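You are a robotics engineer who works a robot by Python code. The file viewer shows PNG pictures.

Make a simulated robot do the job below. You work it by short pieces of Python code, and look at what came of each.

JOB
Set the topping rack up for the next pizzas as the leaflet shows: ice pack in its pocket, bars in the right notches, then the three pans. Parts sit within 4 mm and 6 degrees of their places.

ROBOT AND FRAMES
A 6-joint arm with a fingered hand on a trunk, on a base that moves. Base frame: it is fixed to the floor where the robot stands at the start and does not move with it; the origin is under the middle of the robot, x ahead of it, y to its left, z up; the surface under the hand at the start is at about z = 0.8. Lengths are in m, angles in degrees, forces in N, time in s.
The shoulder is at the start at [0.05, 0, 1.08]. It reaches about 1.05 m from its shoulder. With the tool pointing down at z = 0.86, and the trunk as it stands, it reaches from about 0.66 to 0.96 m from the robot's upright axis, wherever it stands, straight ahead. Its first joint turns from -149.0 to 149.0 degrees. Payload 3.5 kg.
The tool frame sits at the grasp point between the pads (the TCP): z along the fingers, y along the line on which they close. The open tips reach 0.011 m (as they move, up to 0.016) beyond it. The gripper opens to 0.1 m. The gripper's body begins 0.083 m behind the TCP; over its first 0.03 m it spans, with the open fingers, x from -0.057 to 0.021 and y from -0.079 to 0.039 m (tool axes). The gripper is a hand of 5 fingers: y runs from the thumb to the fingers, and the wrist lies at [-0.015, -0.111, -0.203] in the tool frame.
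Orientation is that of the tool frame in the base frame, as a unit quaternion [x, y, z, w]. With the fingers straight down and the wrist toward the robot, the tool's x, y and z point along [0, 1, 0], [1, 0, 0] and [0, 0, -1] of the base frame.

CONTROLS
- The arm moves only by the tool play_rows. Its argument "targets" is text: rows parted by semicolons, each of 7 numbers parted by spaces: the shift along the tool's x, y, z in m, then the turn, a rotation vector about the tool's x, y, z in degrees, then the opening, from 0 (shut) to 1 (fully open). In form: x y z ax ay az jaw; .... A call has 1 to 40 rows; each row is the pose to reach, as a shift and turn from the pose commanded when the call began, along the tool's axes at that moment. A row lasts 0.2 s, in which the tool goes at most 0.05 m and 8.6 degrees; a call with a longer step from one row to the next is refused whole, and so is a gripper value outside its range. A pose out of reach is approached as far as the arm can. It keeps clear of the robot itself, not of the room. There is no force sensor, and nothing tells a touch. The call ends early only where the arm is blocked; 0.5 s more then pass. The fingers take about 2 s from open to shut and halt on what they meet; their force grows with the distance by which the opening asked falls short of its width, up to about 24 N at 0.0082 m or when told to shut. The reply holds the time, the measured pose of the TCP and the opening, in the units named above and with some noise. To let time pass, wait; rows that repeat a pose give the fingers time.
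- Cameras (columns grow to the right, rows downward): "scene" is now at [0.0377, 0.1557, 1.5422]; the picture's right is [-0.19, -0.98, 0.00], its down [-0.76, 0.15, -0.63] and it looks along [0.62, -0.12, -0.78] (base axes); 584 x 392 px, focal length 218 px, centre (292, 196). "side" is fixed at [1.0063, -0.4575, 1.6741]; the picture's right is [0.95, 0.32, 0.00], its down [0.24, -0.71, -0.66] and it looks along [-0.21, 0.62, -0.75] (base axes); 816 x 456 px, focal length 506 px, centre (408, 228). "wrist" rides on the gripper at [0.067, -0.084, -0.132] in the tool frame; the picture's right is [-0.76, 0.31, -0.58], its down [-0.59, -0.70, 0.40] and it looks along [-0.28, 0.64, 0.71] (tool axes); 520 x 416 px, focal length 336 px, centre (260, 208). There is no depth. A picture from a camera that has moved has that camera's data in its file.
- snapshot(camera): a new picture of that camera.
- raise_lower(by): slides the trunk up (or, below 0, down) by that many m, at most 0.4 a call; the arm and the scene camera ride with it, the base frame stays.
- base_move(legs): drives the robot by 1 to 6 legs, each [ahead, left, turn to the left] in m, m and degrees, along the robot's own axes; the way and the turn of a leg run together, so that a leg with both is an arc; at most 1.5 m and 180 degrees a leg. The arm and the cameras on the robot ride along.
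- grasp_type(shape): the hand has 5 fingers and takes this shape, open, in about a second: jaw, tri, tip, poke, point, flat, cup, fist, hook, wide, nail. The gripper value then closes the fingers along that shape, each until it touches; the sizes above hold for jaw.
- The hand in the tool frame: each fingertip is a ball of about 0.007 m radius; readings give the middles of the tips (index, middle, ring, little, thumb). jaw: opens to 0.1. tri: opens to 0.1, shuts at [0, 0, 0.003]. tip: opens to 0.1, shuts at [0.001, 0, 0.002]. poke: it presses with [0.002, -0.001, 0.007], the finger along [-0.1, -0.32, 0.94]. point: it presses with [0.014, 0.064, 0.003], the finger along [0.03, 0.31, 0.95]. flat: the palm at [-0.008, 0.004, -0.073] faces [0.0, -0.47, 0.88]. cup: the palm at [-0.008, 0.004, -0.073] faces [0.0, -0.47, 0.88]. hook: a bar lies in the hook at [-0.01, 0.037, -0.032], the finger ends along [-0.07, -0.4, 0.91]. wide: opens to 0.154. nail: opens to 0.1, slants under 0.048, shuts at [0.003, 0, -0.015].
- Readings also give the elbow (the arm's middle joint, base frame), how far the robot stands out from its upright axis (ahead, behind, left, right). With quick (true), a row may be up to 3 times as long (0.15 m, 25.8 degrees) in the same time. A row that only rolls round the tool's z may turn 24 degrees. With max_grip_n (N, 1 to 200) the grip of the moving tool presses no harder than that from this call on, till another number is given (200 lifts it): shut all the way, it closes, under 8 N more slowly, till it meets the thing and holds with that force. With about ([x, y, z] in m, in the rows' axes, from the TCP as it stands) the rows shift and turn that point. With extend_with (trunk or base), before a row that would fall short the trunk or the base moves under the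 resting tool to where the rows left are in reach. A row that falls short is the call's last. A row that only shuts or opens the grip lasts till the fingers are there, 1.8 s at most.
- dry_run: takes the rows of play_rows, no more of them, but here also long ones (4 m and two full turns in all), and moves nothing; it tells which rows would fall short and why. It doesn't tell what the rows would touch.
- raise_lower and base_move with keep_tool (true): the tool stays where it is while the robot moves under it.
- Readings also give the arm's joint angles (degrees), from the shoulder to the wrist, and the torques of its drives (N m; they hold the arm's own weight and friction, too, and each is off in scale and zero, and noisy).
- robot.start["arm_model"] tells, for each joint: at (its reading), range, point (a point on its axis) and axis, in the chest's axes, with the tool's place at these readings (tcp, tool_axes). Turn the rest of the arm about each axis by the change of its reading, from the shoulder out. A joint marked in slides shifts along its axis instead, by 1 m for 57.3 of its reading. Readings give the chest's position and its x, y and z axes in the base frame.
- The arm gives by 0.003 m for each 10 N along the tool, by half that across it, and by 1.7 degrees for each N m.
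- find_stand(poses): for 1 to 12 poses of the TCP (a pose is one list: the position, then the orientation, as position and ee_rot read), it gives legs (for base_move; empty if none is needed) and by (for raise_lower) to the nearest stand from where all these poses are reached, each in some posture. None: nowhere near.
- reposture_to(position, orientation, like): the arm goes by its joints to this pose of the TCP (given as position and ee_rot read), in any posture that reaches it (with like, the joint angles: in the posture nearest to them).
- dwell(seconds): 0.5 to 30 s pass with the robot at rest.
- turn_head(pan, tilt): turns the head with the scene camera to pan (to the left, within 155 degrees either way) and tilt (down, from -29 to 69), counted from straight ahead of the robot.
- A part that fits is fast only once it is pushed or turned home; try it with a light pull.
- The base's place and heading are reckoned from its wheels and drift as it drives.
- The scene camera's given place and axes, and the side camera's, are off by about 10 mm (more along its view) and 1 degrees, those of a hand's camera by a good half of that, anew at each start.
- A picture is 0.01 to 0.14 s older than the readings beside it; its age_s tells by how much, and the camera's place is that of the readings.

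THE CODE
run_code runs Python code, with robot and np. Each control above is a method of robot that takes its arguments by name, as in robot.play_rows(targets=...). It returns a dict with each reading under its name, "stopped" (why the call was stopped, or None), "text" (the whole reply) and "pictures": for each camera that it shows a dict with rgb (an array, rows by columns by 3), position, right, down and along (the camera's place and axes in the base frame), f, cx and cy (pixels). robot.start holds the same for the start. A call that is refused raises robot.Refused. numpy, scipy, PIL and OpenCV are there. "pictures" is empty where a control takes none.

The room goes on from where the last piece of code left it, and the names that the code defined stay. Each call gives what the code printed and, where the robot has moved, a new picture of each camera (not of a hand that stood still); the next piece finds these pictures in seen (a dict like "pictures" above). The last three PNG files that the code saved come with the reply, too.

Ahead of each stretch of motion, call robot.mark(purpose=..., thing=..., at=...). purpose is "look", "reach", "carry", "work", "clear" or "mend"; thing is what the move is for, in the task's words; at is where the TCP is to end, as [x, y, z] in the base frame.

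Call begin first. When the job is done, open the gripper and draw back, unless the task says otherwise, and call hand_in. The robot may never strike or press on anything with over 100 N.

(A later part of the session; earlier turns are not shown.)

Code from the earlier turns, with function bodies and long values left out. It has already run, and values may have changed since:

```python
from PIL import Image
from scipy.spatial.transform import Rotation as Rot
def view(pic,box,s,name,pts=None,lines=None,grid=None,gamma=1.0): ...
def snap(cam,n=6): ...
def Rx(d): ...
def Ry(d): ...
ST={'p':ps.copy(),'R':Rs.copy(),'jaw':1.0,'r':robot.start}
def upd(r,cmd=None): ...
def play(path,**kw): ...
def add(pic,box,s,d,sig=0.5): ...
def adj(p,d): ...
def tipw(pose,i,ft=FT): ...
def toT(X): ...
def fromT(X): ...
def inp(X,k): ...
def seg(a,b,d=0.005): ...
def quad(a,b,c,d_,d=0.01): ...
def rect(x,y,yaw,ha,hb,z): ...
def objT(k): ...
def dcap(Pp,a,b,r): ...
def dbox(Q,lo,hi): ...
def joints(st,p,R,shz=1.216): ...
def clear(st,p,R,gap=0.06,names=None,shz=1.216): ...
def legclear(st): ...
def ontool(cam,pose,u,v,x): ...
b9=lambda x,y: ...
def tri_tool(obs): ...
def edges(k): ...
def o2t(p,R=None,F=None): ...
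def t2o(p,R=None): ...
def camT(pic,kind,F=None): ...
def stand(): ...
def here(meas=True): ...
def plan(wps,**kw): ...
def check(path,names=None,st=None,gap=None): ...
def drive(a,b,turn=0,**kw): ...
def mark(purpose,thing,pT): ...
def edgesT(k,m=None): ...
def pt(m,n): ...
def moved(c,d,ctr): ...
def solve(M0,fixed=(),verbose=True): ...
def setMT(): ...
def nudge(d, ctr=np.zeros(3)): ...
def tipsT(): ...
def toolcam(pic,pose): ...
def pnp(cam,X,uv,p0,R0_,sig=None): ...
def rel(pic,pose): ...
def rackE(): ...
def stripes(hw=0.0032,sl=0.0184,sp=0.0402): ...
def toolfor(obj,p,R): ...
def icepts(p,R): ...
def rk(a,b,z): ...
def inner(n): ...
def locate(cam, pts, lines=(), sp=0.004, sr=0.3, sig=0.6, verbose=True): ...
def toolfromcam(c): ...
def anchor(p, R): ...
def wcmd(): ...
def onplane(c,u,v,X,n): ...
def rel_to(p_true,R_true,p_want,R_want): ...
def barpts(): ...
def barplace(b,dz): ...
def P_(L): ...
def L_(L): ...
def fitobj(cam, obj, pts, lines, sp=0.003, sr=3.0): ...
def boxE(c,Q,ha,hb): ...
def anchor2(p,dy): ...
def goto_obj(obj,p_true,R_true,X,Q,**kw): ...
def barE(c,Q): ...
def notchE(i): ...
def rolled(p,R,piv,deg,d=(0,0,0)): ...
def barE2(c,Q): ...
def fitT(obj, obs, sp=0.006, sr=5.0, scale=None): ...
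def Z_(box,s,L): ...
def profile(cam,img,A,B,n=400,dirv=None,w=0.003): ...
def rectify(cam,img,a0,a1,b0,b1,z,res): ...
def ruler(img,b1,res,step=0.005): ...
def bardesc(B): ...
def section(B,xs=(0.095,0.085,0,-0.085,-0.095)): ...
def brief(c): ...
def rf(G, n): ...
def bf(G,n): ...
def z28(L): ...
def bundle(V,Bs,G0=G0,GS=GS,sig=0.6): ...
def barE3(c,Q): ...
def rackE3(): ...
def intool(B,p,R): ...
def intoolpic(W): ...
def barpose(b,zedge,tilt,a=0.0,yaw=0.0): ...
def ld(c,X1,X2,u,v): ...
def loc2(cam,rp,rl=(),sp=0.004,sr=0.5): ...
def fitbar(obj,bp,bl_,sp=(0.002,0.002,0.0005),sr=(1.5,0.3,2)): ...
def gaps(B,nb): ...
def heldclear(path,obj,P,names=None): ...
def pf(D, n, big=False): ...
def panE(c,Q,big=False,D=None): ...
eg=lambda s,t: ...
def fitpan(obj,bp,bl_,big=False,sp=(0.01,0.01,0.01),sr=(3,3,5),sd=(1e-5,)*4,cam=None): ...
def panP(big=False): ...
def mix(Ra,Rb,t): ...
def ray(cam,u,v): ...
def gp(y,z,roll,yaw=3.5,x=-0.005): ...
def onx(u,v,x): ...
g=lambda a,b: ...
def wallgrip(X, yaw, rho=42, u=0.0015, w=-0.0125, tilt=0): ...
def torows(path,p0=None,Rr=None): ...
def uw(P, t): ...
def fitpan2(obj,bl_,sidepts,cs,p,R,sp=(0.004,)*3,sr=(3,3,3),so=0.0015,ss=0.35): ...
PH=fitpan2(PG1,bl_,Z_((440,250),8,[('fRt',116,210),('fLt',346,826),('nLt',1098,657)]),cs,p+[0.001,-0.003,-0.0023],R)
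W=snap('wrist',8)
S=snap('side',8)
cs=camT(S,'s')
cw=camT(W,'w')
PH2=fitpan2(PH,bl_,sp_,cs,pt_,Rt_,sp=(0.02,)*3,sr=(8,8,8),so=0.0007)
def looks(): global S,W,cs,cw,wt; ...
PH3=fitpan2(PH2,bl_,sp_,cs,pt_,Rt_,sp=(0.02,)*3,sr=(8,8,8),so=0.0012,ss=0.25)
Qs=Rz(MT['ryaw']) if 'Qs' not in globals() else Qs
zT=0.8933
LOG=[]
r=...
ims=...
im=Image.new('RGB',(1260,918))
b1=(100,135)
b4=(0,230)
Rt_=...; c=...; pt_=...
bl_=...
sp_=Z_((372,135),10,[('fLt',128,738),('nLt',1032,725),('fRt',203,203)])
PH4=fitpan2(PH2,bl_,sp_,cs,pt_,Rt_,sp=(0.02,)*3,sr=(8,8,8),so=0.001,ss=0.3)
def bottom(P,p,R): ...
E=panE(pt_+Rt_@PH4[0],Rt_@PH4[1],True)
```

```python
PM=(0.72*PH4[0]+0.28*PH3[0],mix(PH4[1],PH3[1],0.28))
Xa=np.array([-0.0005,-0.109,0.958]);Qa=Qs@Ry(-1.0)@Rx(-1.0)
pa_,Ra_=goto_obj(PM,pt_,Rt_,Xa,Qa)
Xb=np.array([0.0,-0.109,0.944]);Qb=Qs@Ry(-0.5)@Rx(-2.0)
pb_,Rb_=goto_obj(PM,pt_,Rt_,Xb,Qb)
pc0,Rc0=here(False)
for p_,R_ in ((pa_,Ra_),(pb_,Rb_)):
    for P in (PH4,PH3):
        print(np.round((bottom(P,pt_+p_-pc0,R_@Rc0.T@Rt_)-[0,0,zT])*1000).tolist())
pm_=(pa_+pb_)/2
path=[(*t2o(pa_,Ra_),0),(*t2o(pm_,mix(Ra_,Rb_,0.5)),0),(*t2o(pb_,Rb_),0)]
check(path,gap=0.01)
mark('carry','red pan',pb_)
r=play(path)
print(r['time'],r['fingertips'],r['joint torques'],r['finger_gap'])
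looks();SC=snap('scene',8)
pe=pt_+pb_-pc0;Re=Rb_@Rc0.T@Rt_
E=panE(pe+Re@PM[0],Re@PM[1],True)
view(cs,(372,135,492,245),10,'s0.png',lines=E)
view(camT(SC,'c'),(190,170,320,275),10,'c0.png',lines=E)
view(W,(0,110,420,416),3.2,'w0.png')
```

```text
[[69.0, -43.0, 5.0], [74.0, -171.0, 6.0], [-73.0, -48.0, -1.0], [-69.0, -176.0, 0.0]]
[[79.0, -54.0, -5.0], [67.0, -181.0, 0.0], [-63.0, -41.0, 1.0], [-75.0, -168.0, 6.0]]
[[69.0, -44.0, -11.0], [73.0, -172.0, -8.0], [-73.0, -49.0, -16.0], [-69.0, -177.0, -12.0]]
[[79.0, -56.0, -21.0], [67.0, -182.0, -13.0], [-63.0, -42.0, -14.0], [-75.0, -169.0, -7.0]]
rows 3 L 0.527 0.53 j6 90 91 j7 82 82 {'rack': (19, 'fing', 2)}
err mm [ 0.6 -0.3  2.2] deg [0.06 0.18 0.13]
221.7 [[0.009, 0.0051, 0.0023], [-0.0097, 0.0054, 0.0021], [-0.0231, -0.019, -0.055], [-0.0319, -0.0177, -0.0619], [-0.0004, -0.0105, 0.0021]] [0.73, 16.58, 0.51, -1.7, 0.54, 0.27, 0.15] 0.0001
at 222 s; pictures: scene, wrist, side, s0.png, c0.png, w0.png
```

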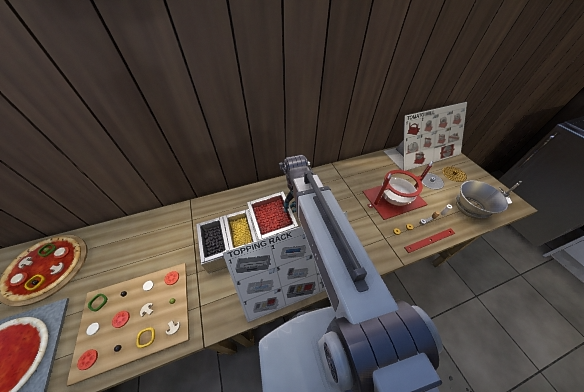

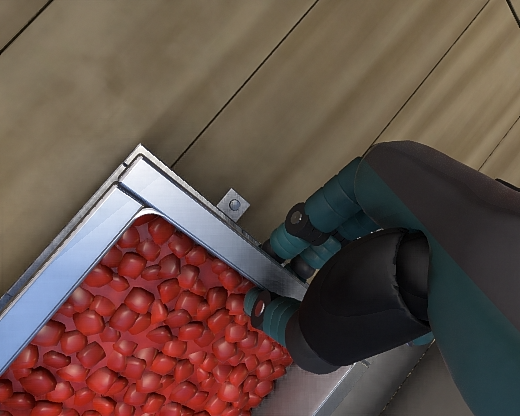

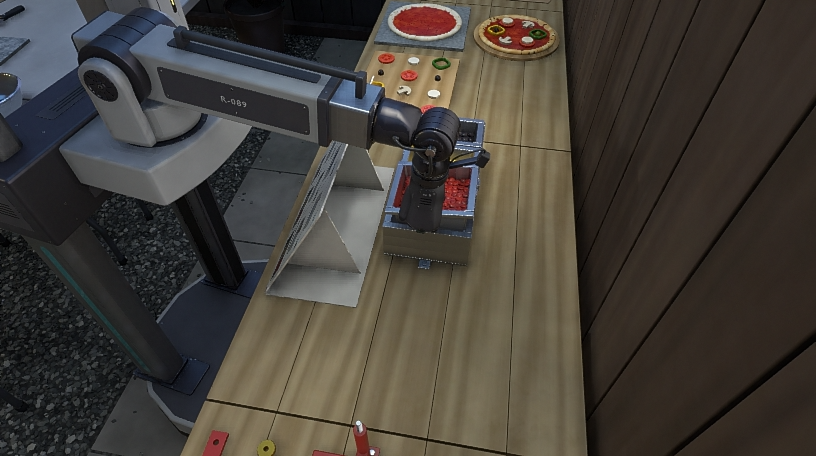

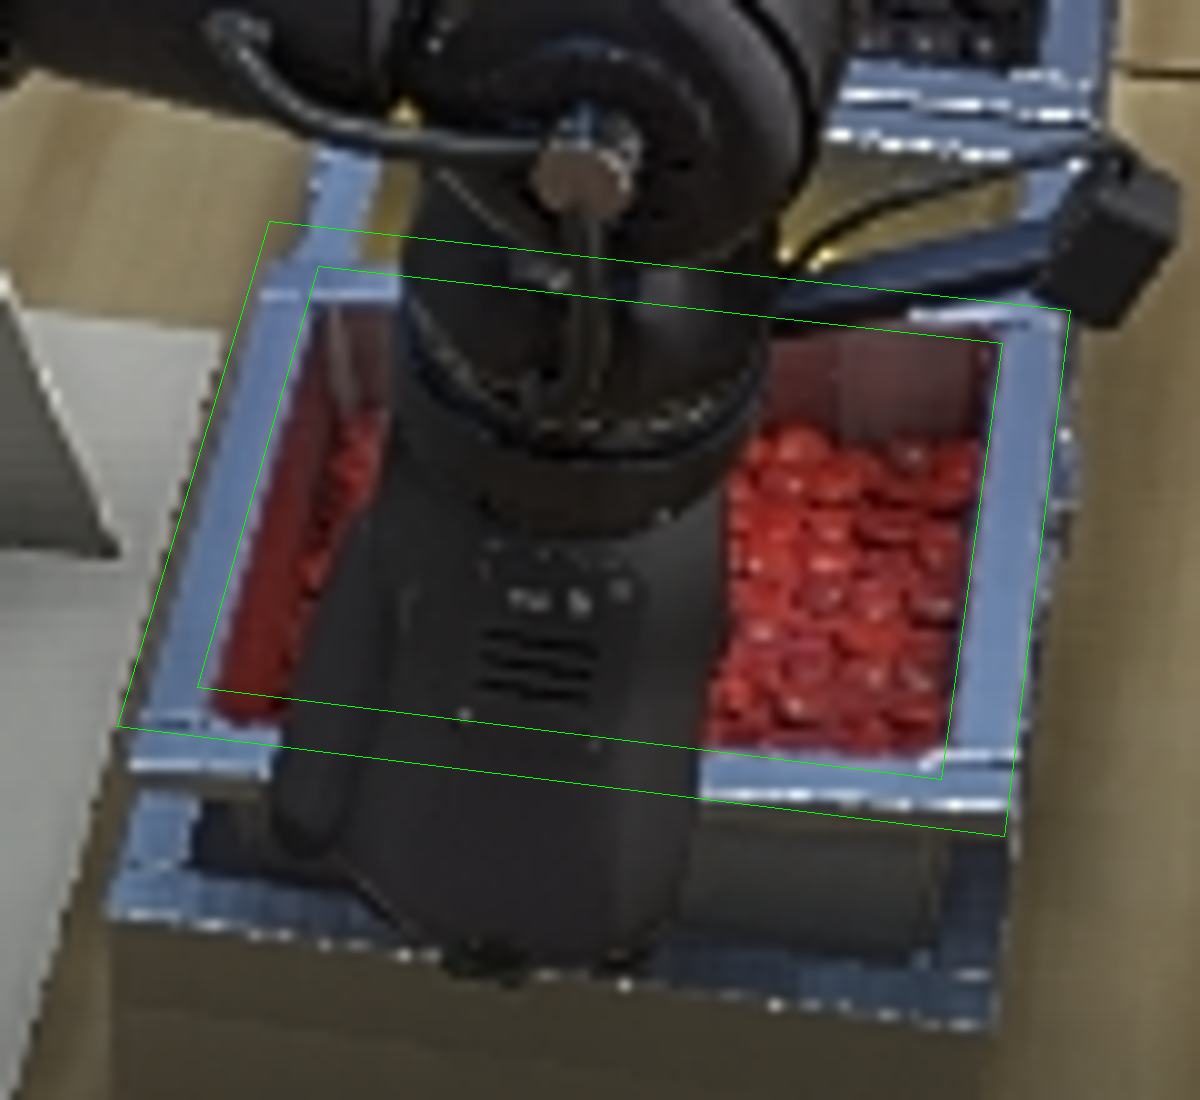

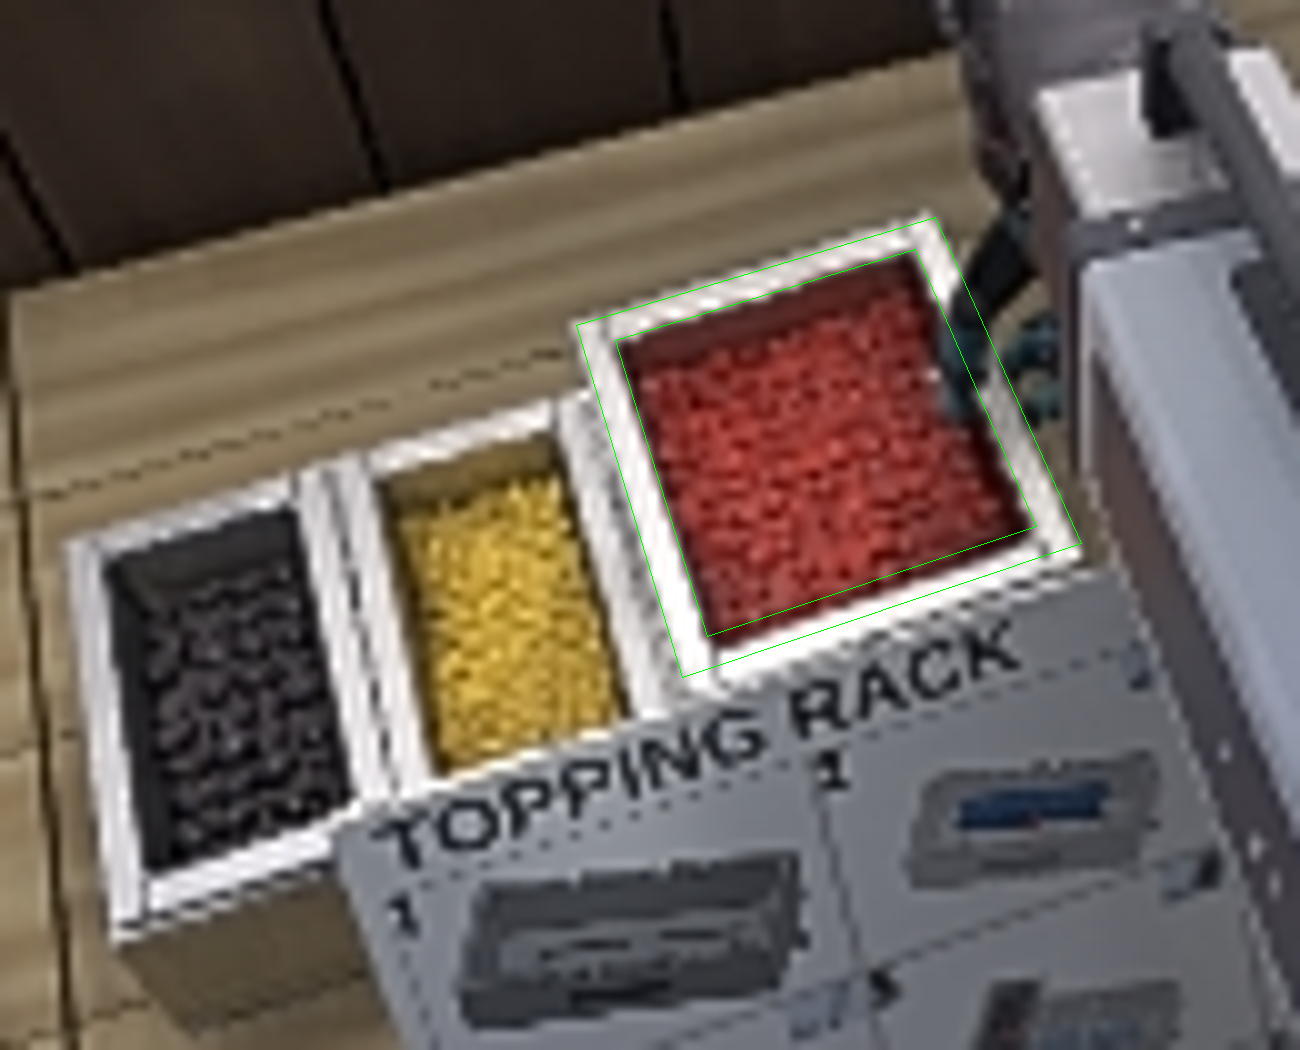

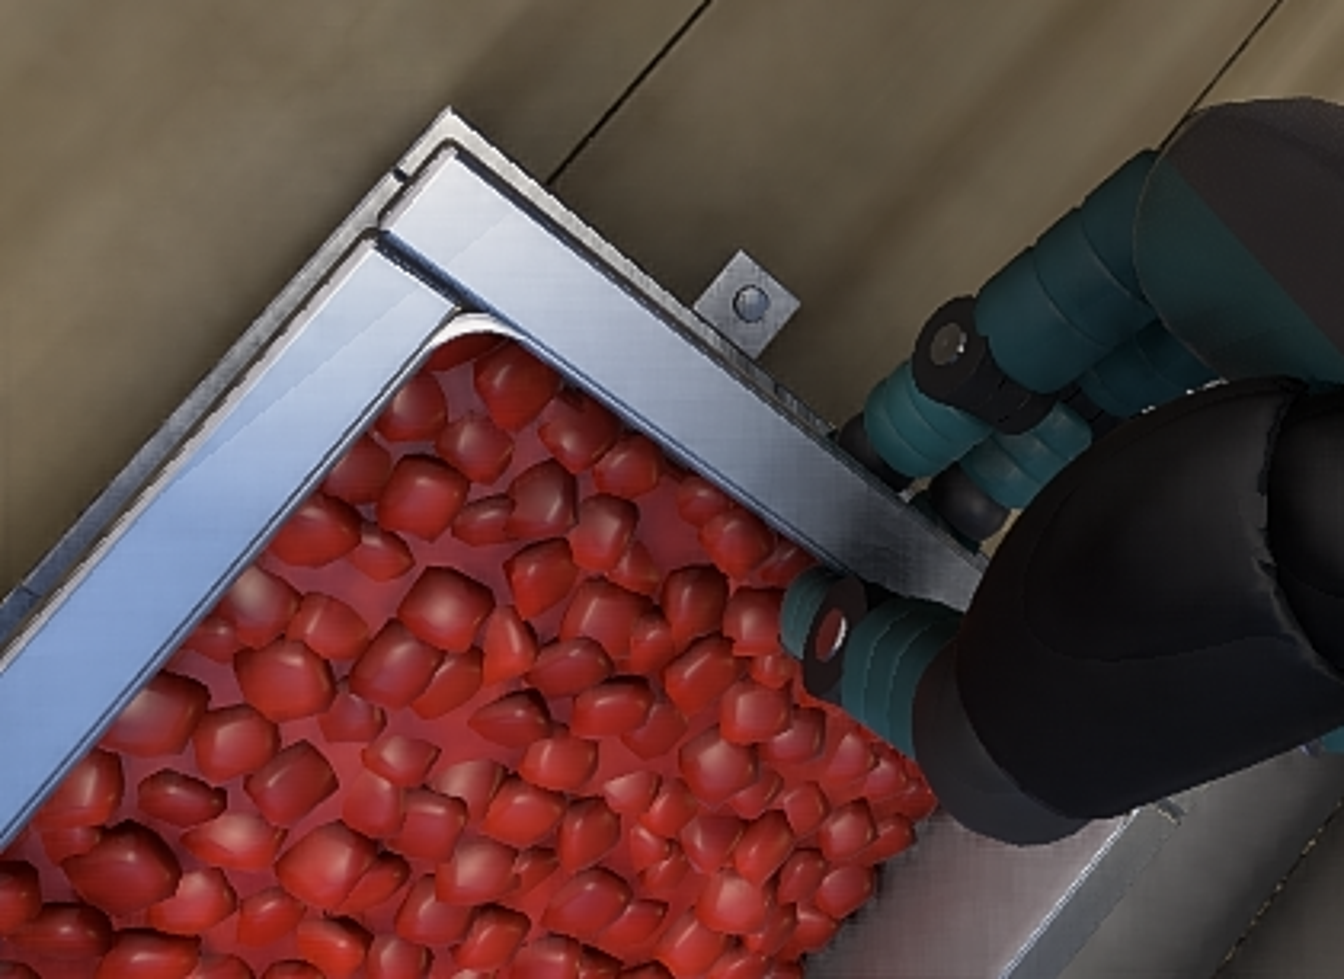

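```python
view(W,(100,135,320,315),6,'w1.png')
view(W,(0,230,400,416),3.4,'w2.png')
view(S,(372,150,492,245),11,'s0.png',gamma=0.6)
```

```text
at 222 s; pictures: w1.png, w2.png, s0.png
```

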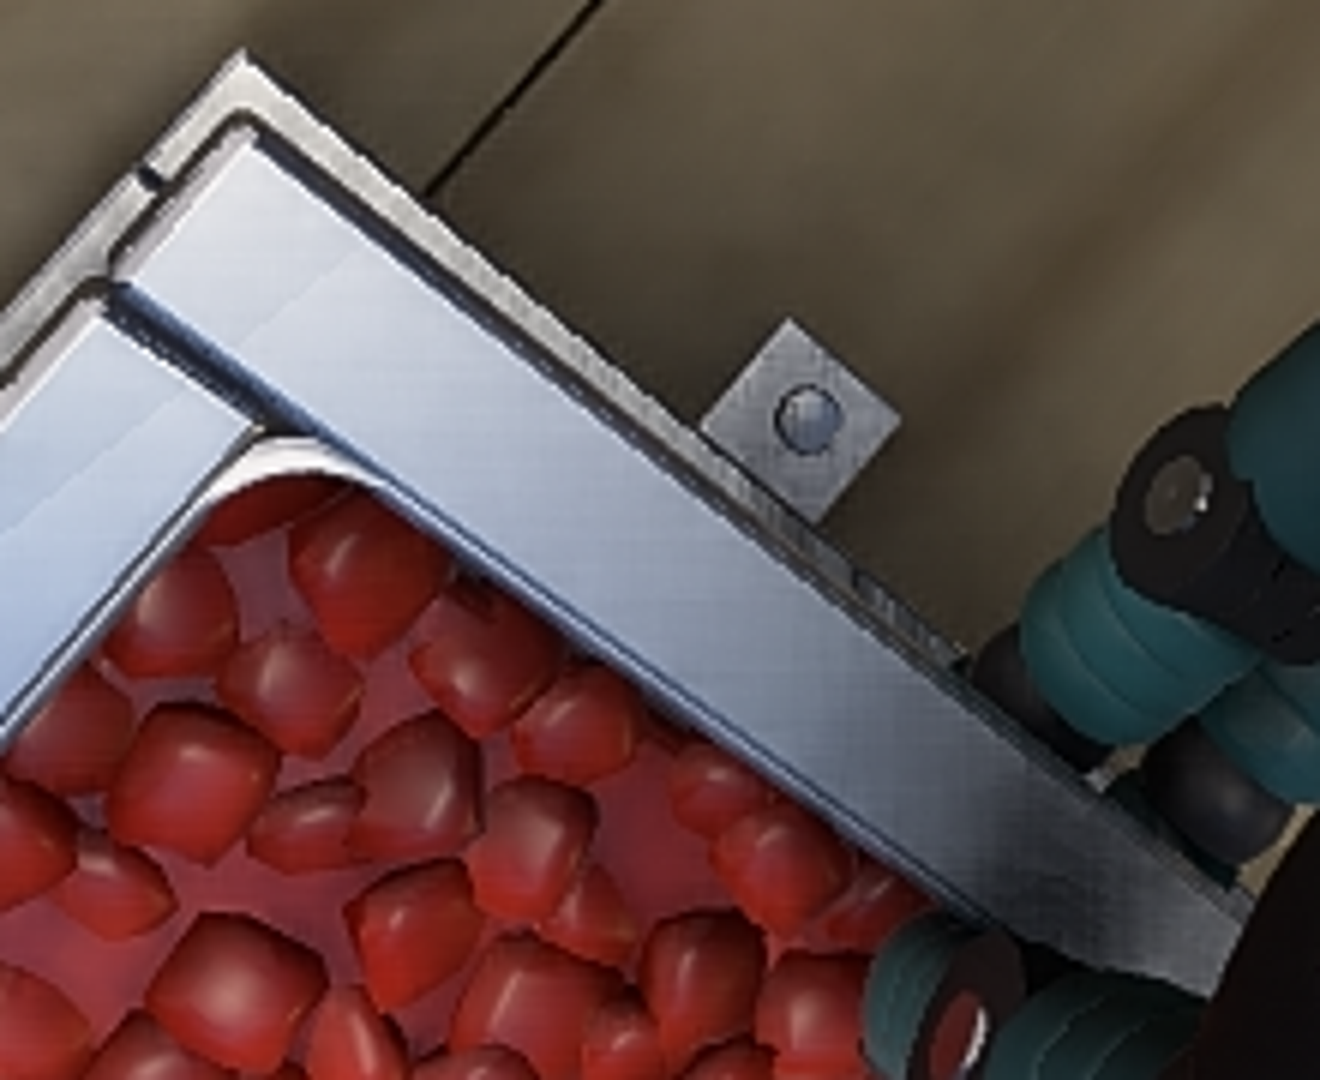

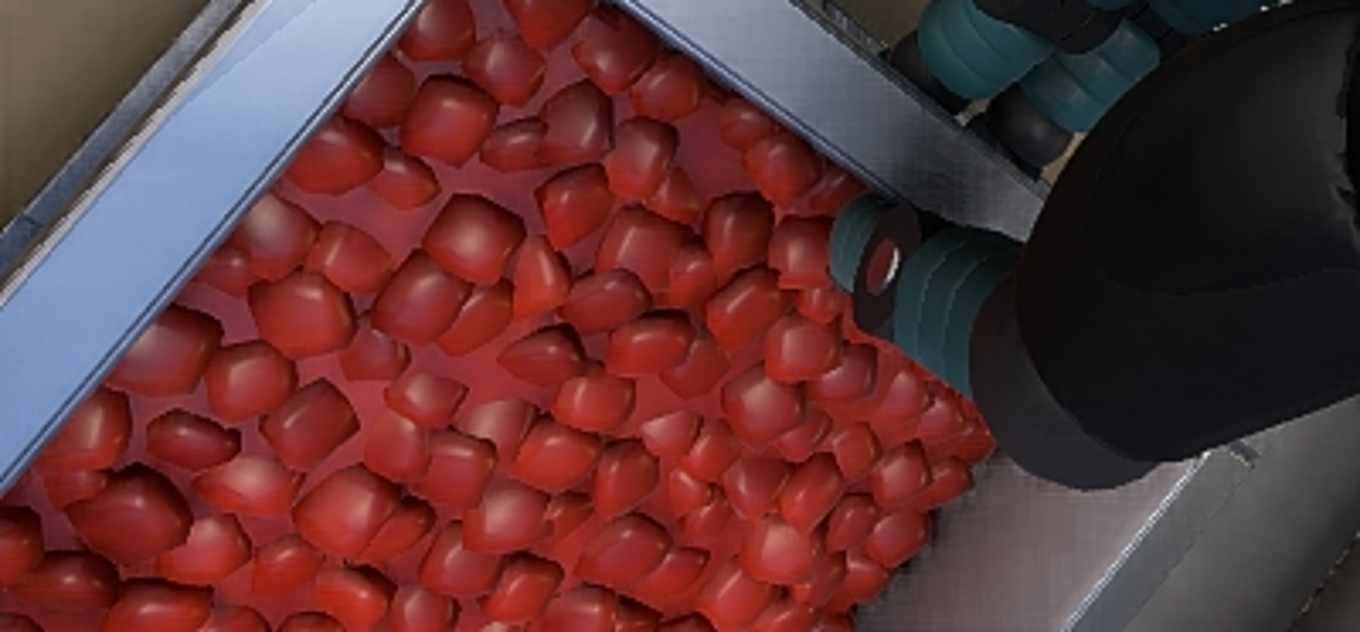

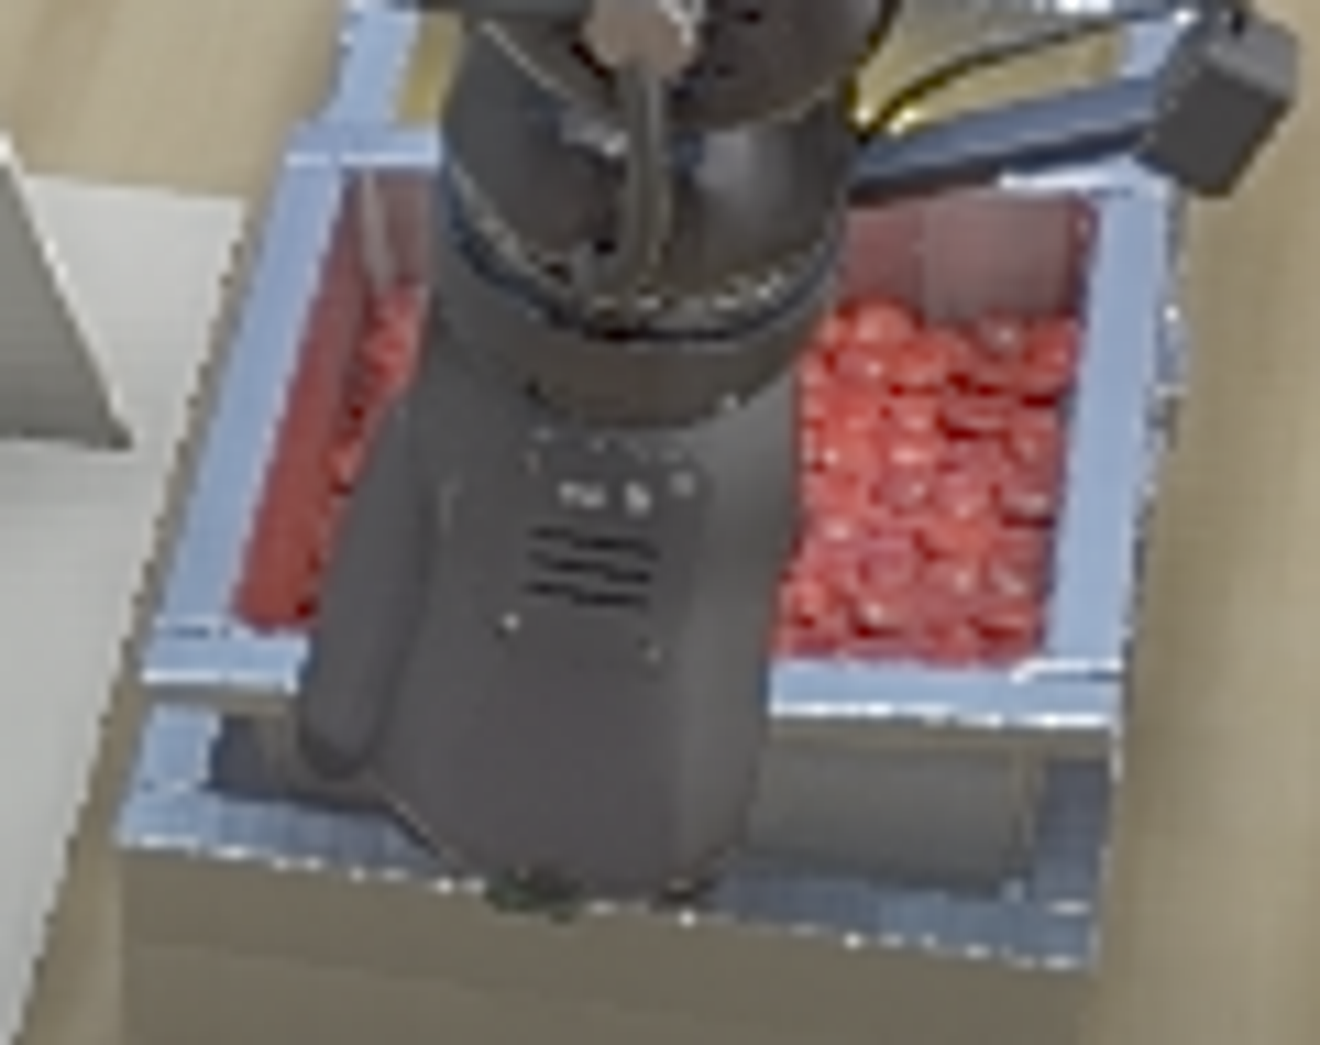

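```python
c,pt_,Rt_=loc2(cw,Z_(b1,6,[('CoFR',243,45)]),Z_(b1,6,[('CoFR','CoNR',560,318),('CoFR','CoNR',950,640),('CoFR','CoFL',0,315)])+Z_(b4,3.4,[('CoFR','CoFL',205,0),('CoFR','CoFL',20,208)]),sr=0.3)
bl_=Z_(b1,6,[(*eg('n','t'),215,143),(*eg('n','t'),120,256),(*eg('n','t'),0,400),(*eg('L','t'),275,145),(*eg('L','t'),600,395),(*eg('L','t'),950,675),(*eg('L','t'),1245,915),(*eg('n','i'),160,545),(*eg('n','i'),0,738),(*eg('L','i'),420,518),(*eg('L','i'),750,765),(*eg('L','i'),950,912)])
bl_+=Z_(b4,3.4,[(*eg('n','t'),125,150),(*eg('n','t'),0,298),(*eg('n','i'),240,210),(*eg('n','i'),0,488),(*eg('f','i'),1180,487),(*eg('f','i'),1070,628),(*eg('f','t'),1230,500),(*eg('f','t'),1127,630)])
sp_=Z_((372,150),11,[('fLt',143,680),('nLt',1110,722),('fRt',298,125)])
PH5=fitpan2(PH4,bl_,sp_,cs,pt_,Rt_,sp=(0.02,)*3,sr=(8,8,8),so=0.001,ss=0.25)
for P in (PH4,PH5): print(pt_+Rt_@P[0],np.round(np.degrees(Rot.from_matrix(Rt_@P[1]).as_euler('ZYX')),1))
for t in r['fingertips']: print(uw(PH5,t))
print(np.round((bottom(PH5,pt_,Rt_)-[0,0,zT])*1000,1))
E=panE(pt_+Rt_@PH5[0],Rt_@PH5[1],True)
view(cs,(372,150,492,245),11,'s0.png',lines=E+[bottom(PH5,pt_,Rt_)[[0,1,3,2,0]]]+rackE3()[:2],gamma=0.6)
view(c,(0,110,420,416),3.2,'w0.png',lines=E+rackE3())
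```

```text
shift mm [-0.1 -1.3  0. ] turn [-0.02  0.    0.3 ] rms 0.42 sd [1. 1. 4.]
[-0.4 -0.2  0.5 -0.4 -0.4  0.7  0.2]
tool [-0.0017 -0.1796  0.9327] cmd [-0.0004 -0.177   0.9292] [0.   0.14 0.46]
moved [2.4 0.  0.6] [-1.16  4.06 -1.02] off [ 1.  -0.3 -1.6] sd [0.1 0.5 0.7] [0.35 0.31 0.22] [-0.6  0.3  1.7  1.  -1.4 -1.1  0.1 -2.8 -1.1 -1.3  1.2  1.9  1.6  3.4 -1.5 -1.3  0.9  3.1 -1.3 -0.2 -1.1 -2.4  2.7  1.7 -1.5 -0.4]
world [ 0.0007 -0.1102  0.9428] [ 0.99  -5.153 -2.858]
[-0.0027 -0.1104  0.9452] [ 2.4 -1.3 -1.7]
[-0.0003 -0.1099  0.9445] [ 1.  -5.2 -2.9]
[  4.4   3.9 -21.6]
[-13.9   5.3 -18. ]
[-14.5  24.   42.7]
[-22.   29.9  48.7]
[-3.5 -7.4 -9.7]
[[  75.7  -48.    -8.3]
 [  77.3 -175.5   -1.9]
 [ -66.5  -50.5  -21.1]
 [ -64.9 -177.9  -14.8]]
at 222 s; pictures: s0.png, w0.png
```

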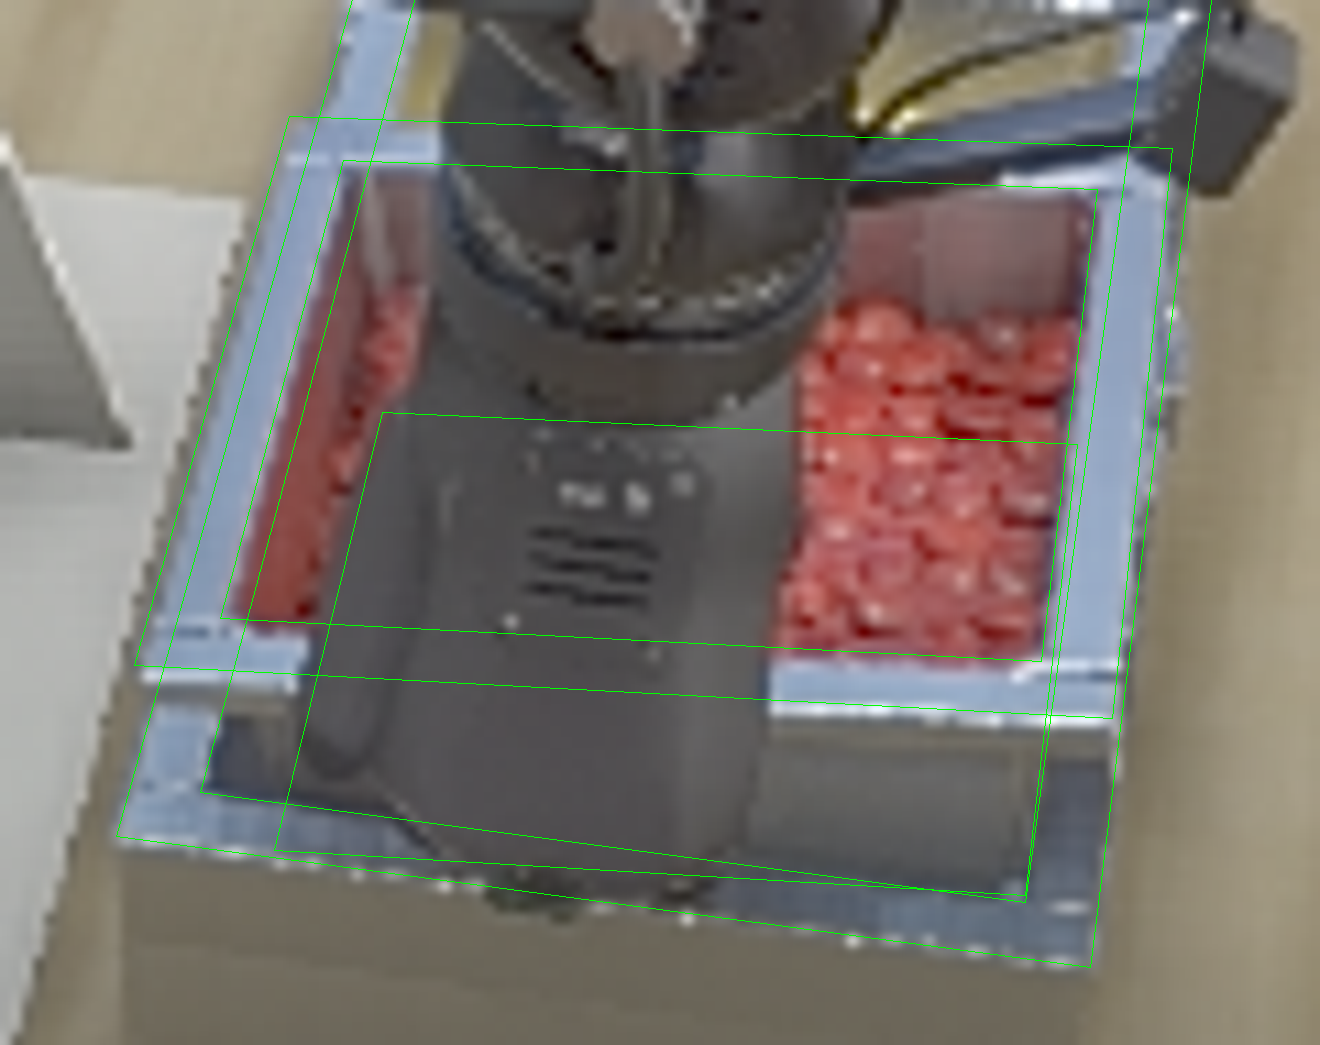

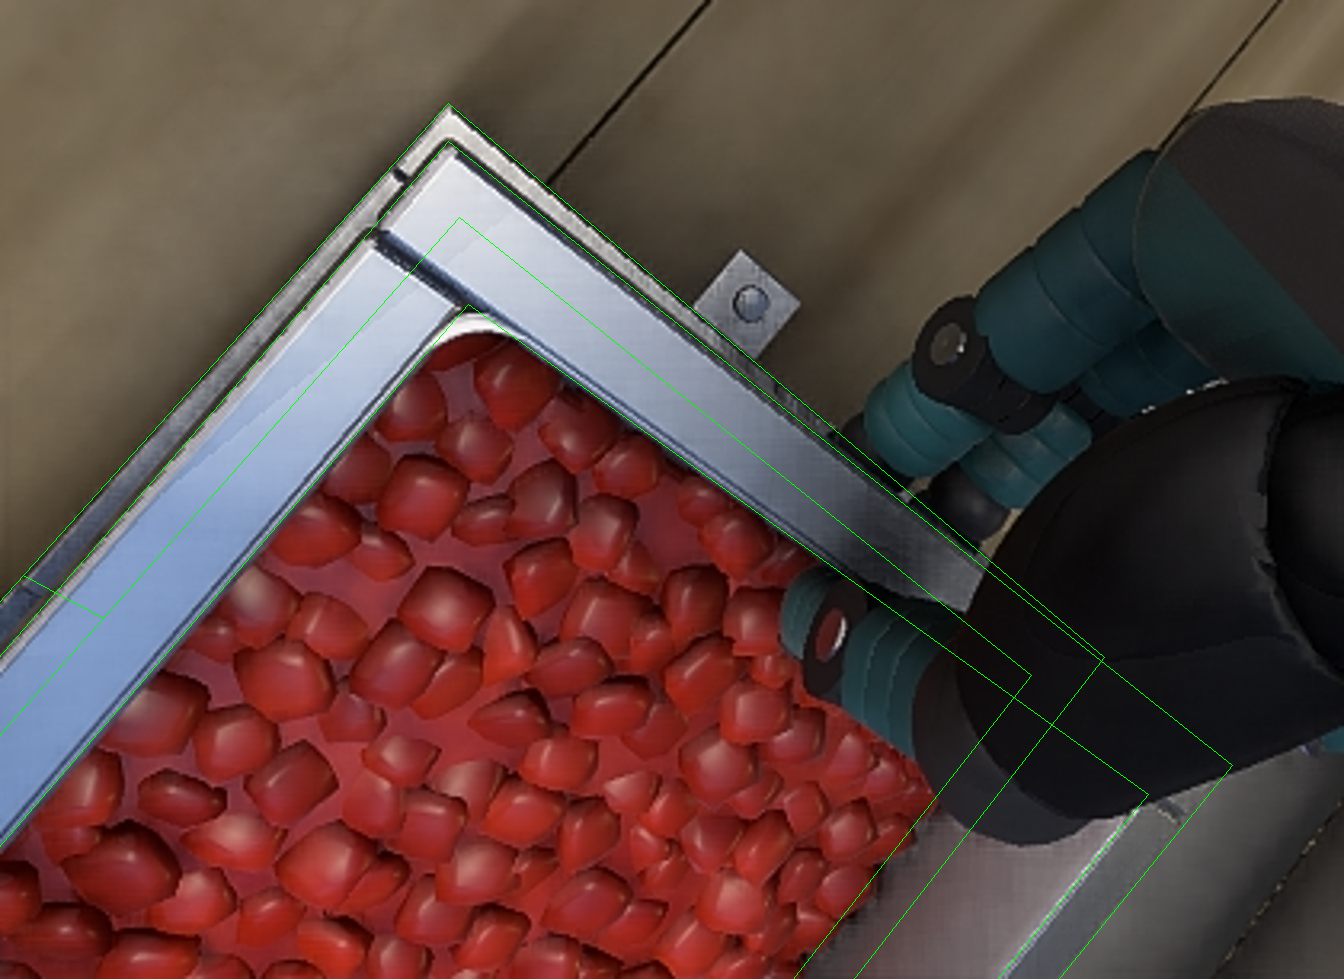

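```python
pc0,Rc0=here(False)
Xc=pt_+Rt_@PH5[0]
def about(p,R,X,dR,d): return X+dR@(p-X)+d,dR@R
wa=about(pc0,Rc0,Xc,np.eye(3),np.array([-0.003,0.0025,0.0008]))
wb=about(pc0,Rc0,Xc,Ry(0.7),np.array([-0.0035,0.0035,-0.002]))
wc=about(pc0,Rc0,Xc,Ry(1.2),np.array([-0.002,0.003,-0.009]))
path=[(*t2o(*w_),0) for w_ in (wa,wb,wc)]
check(path,gap=0.01)
mark('carry','red pan',wc[0])
r=play(path)
print(r['time'],r['fingertips'],r['joint torques'],r['finger_gap'])
looks();SC=snap('scene',8)
view(W,(100,135,320,315),6,'w1.png')
view(W,(0,230,400,416),3.4,'w2.png')
view(S,(372,150,492,245),11,'s0.png',gamma=0.6)
```

```text
rows 3 L 0.527 0.534 j6 90 90 j7 83 83 {'rack': (10, 'fing', 2), 'leaf': (54, 'boom', 2)}
err mm [0.2 1.5 1.9] deg [ 0.3  -0.05  0.2 ]
222.8 [[0.009, 0.0051, 0.0023], [-0.0097, 0.0054, 0.0021], [-0.0231, -0.019, -0.055], [-0.0319, -0.0177, -0.0619], [-0.0004, -0.0105, 0.0021]] [-0.05, 15.78, 0.28, -3.8, 0.43, -0.07, 0.1] 0.0006
at 223 s; pictures: scene, wrist, side, w1.png, w2.png, s0.png
```

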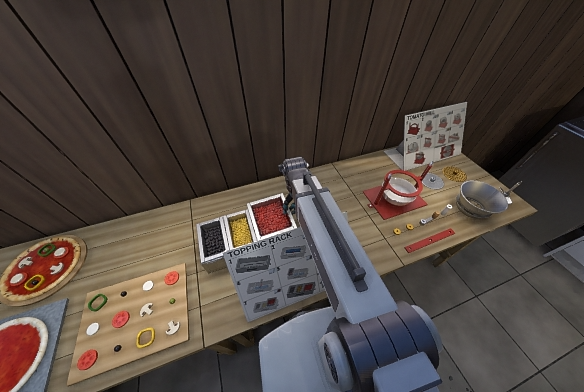

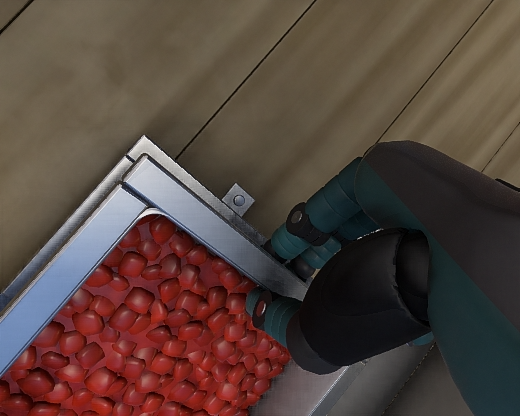

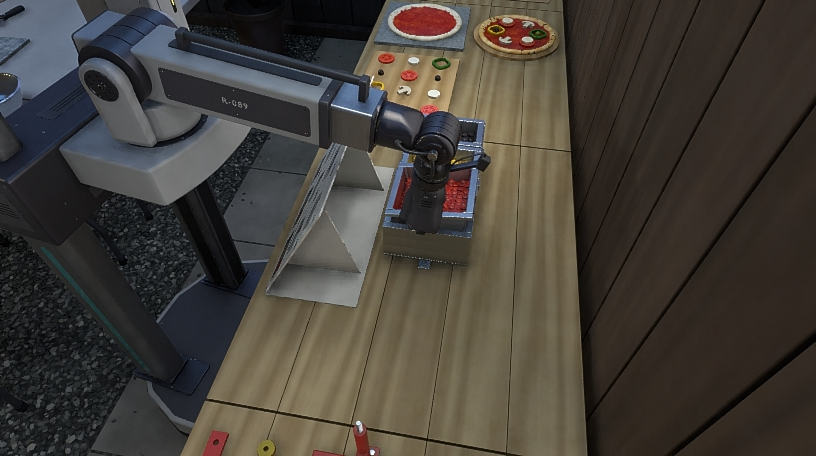

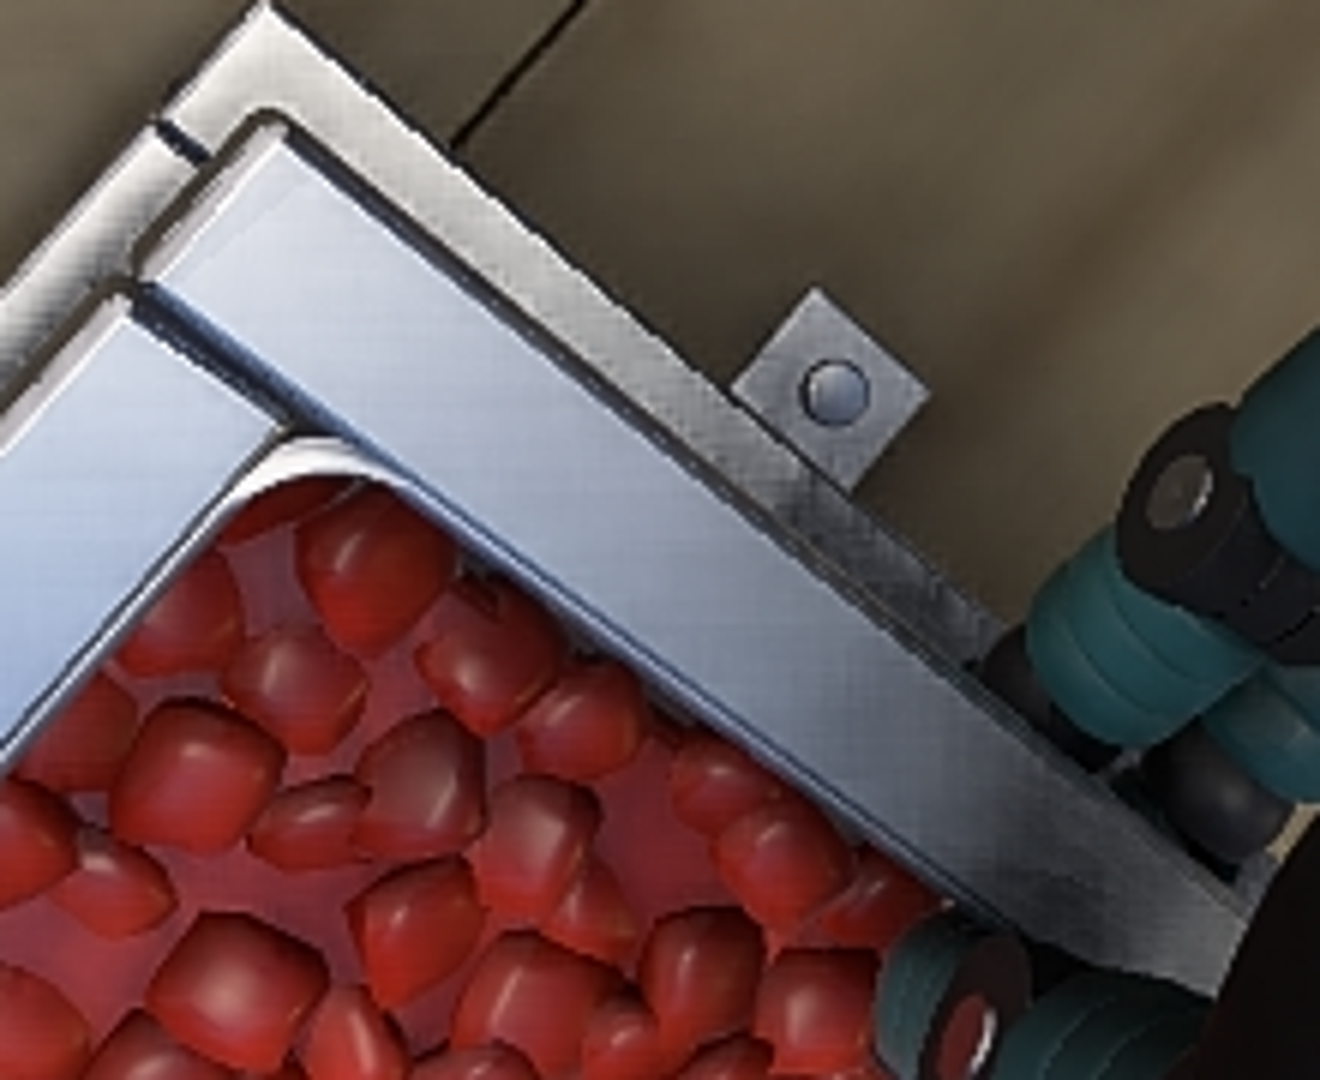

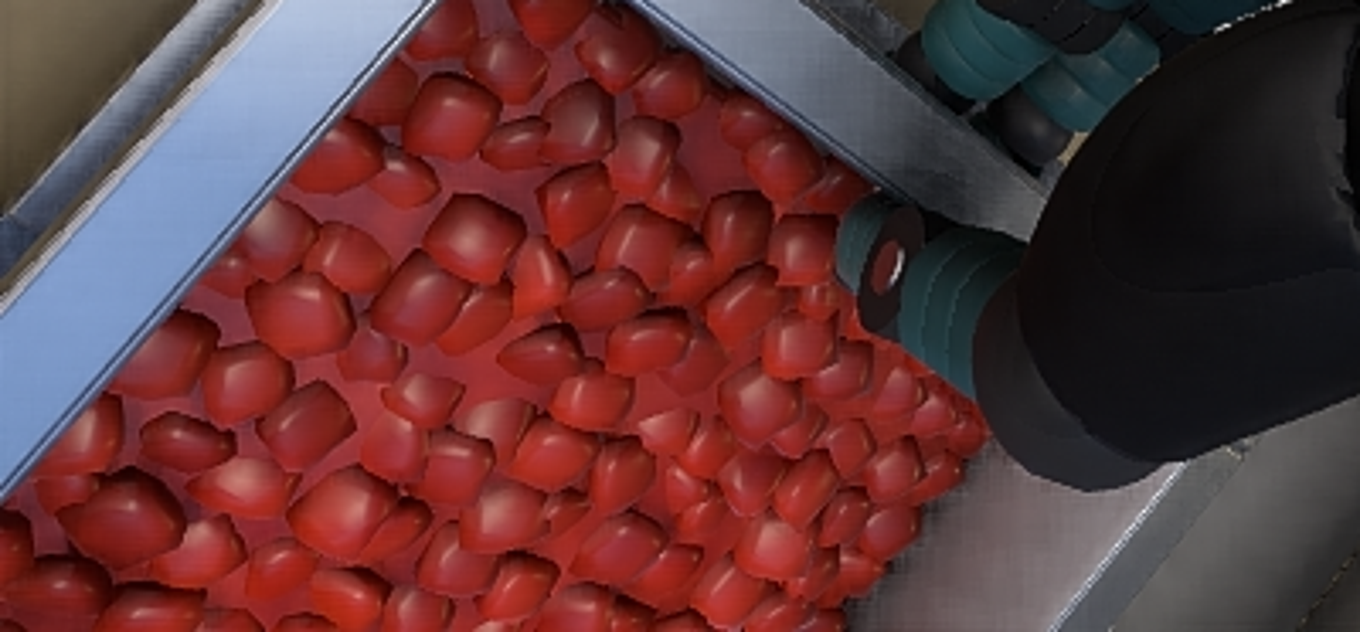

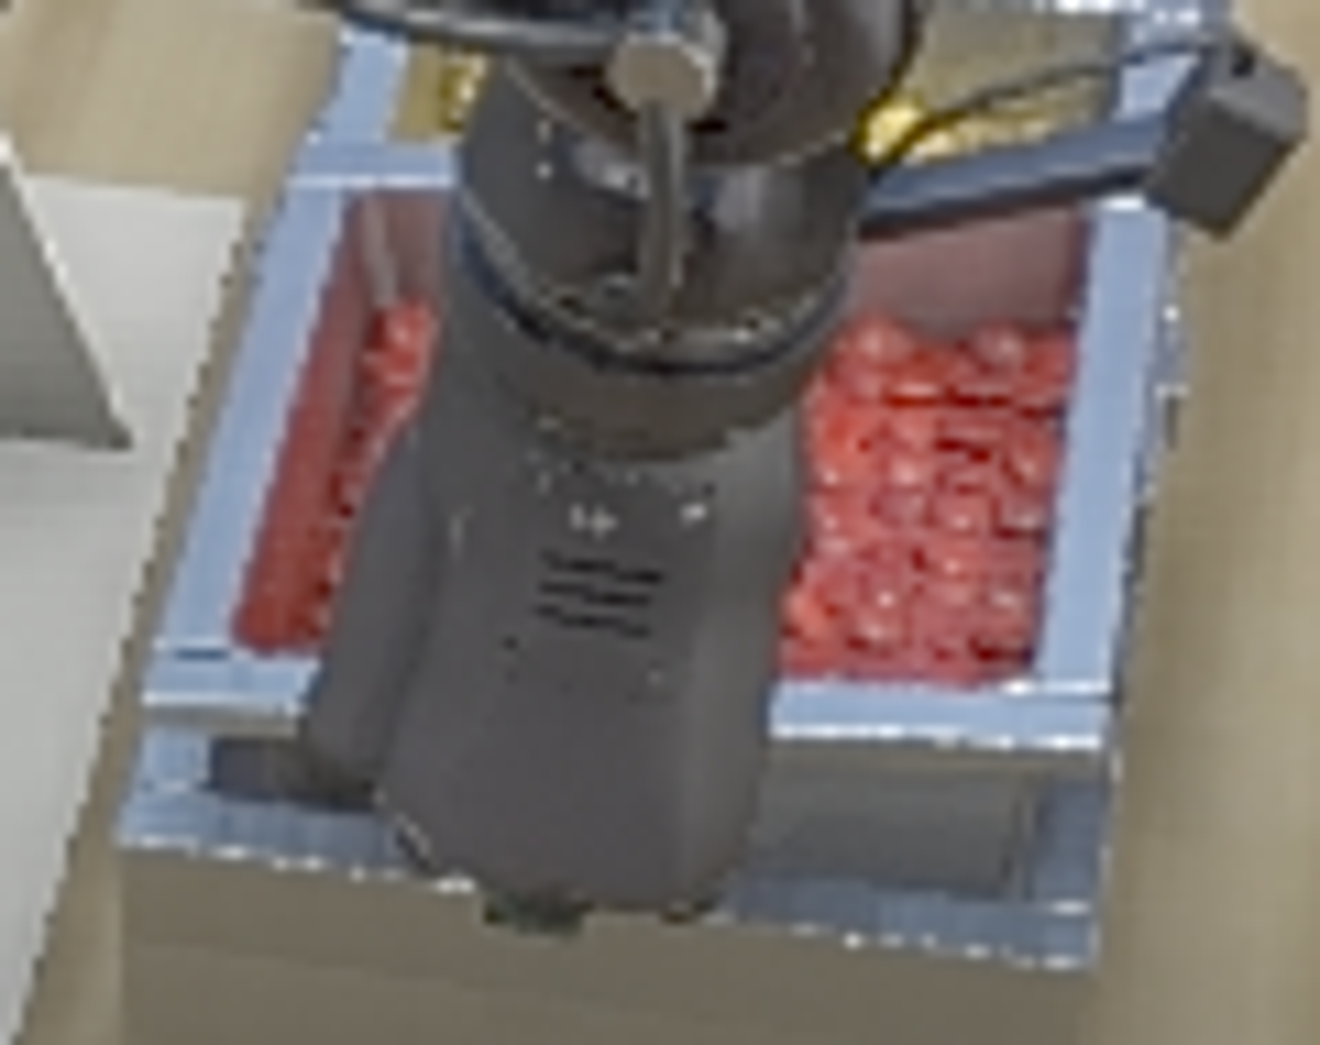

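```python
c,pt_,Rt_=loc2(cw,Z_(b1,6,[('CoFR',266,-3)]),Z_(b1,6,[('CoFR','CoNR',560,238),('CoFR','CoNR',1000,620),('CoFR','CoFL',0,285)])+Z_(b4,3.4,[('CoFR','CoFL',185,0),('CoFR','CoFL',10,208)]),sr=0.3)
bl_=Z_(b1,6,[(*eg('n','t'),243,140),(*eg('n','t'),148,252),(*eg('n','t'),0,428),(*eg('L','t'),303,145),(*eg('L','t'),600,375),(*eg('L','t'),950,658),(*eg('L','t'),1248,908),(*eg('n','i'),180,555),(*eg('n','i'),0,770),(*eg('L','i'),440,515),(*eg('L','i'),750,750),(*eg('L','i'),950,900)])
bl_+=Z_(b4,3.4,[(*eg('n','t'),130,155),(*eg('n','t'),0,305),(*eg('n','i'),240,220),(*eg('n','i'),0,500),(*eg('f','i'),1165,487),(*eg('f','i'),1057,628),(*eg('f','t'),1212,500),(*eg('f','t'),1112,630)])
sp_=Z_((372,150),11,[('fLt',141,702),('nLt',1103,746),('fRt',298,145)])
PH6=fitpan2(PH5,bl_,sp_,cs,pt_,Rt_,sp=(0.02,)*3,sr=(8,8,8),so=0.001,ss=0.25)
for P in (PH5,PH6): print(pt_+Rt_@P[0],np.round(np.degrees(Rot.from_matrix(Rt_@P[1]).as_euler('ZYX')),1))
for t in r['fingertips']: print(uw(PH6,t), np.round((pt_+Rt_@np.array(t)-[0,0,zT])*1000,1))
print(np.round((bottom(PH6,pt_,Rt_)-[0,0,zT])*1000,1))
E=panE(pt_+Rt_@PH6[0],Rt_@PH6[1],True)
print(np.round((np.array(E[0])-[0,0,zT])*1000,1))
view(cs,(372,150,492,245),11,'s0.png',lines=E+[bottom(PH6,pt_,Rt_)[[0,1,3,2,0]]]+rackE3()[:2],gamma=0.6)
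view(camT(SC,'c'),(190,170,320,275),10,'c0.png',lines=E)
```

```text
shift mm [-0.1 -1.4  0. ] turn [-0.02 -0.    0.14] rms 0.99 sd [0.9 1.  4. ]
[-0.2 -1.3 -0.6 -0.  -0.   2.2 -0.4]
tool [-0.0026 -0.1748  0.9228] cmd [-0.0027 -0.174   0.9202] [ 0.29 -0.12  0.33]
moved [-0.4  0.5 -0.4] [ 0.48  1.39 -0.87] off [ 1.  -0.6 -1.3] sd [0.1 0.5 0.6] [0.32 0.26 0.2 ] [-0.6  0.3  2.   1.3 -1.5 -1.7  0.5 -1.5  0.2 -1.5  1.   2.2  0.8  1.7 -2.9 -1.3  0.4  3.  -1.8  0.3 -0.7 -1.4  0.6  1.1 -0.4 -0.6]
world [-0.0003 -0.1065  0.9336] [ 0.5582 -5.827  -2.0254]
[-0.0009 -0.1052  0.9348] [ 0.8 -4.2 -2.6]
[-0.0013 -0.106   0.9349] [ 0.6 -5.8 -2. ]
[  4.6   3.4 -21.2] [   5.9 -177.    23.5]
[-13.6   4.8 -17.1] [ -12.6 -178.4   25.8]
[-12.4  23.   43.8] [ -17.5 -194.5   87. ]
[-19.7  28.9  50. ] [ -25.4 -200.2   92.7]
[-3.  -8.  -9.2] [  -3.  -165.3   34.3]
[[  75.8  -43.7  -16. ]
 [  76.6 -171.2  -11.5]
 [ -66.3  -45.   -30.5]
 [ -65.5 -172.6  -26. ]]
[[  85.9  -24.6   47.7]
 [  86.9 -185.5   53.4]
 [ -88.4 -187.3   35.5]
 [ -89.4  -26.4   29.8]
 [  85.9  -24.6   47.7]]
at 223 s; pictures: s0.png, c0.png
```

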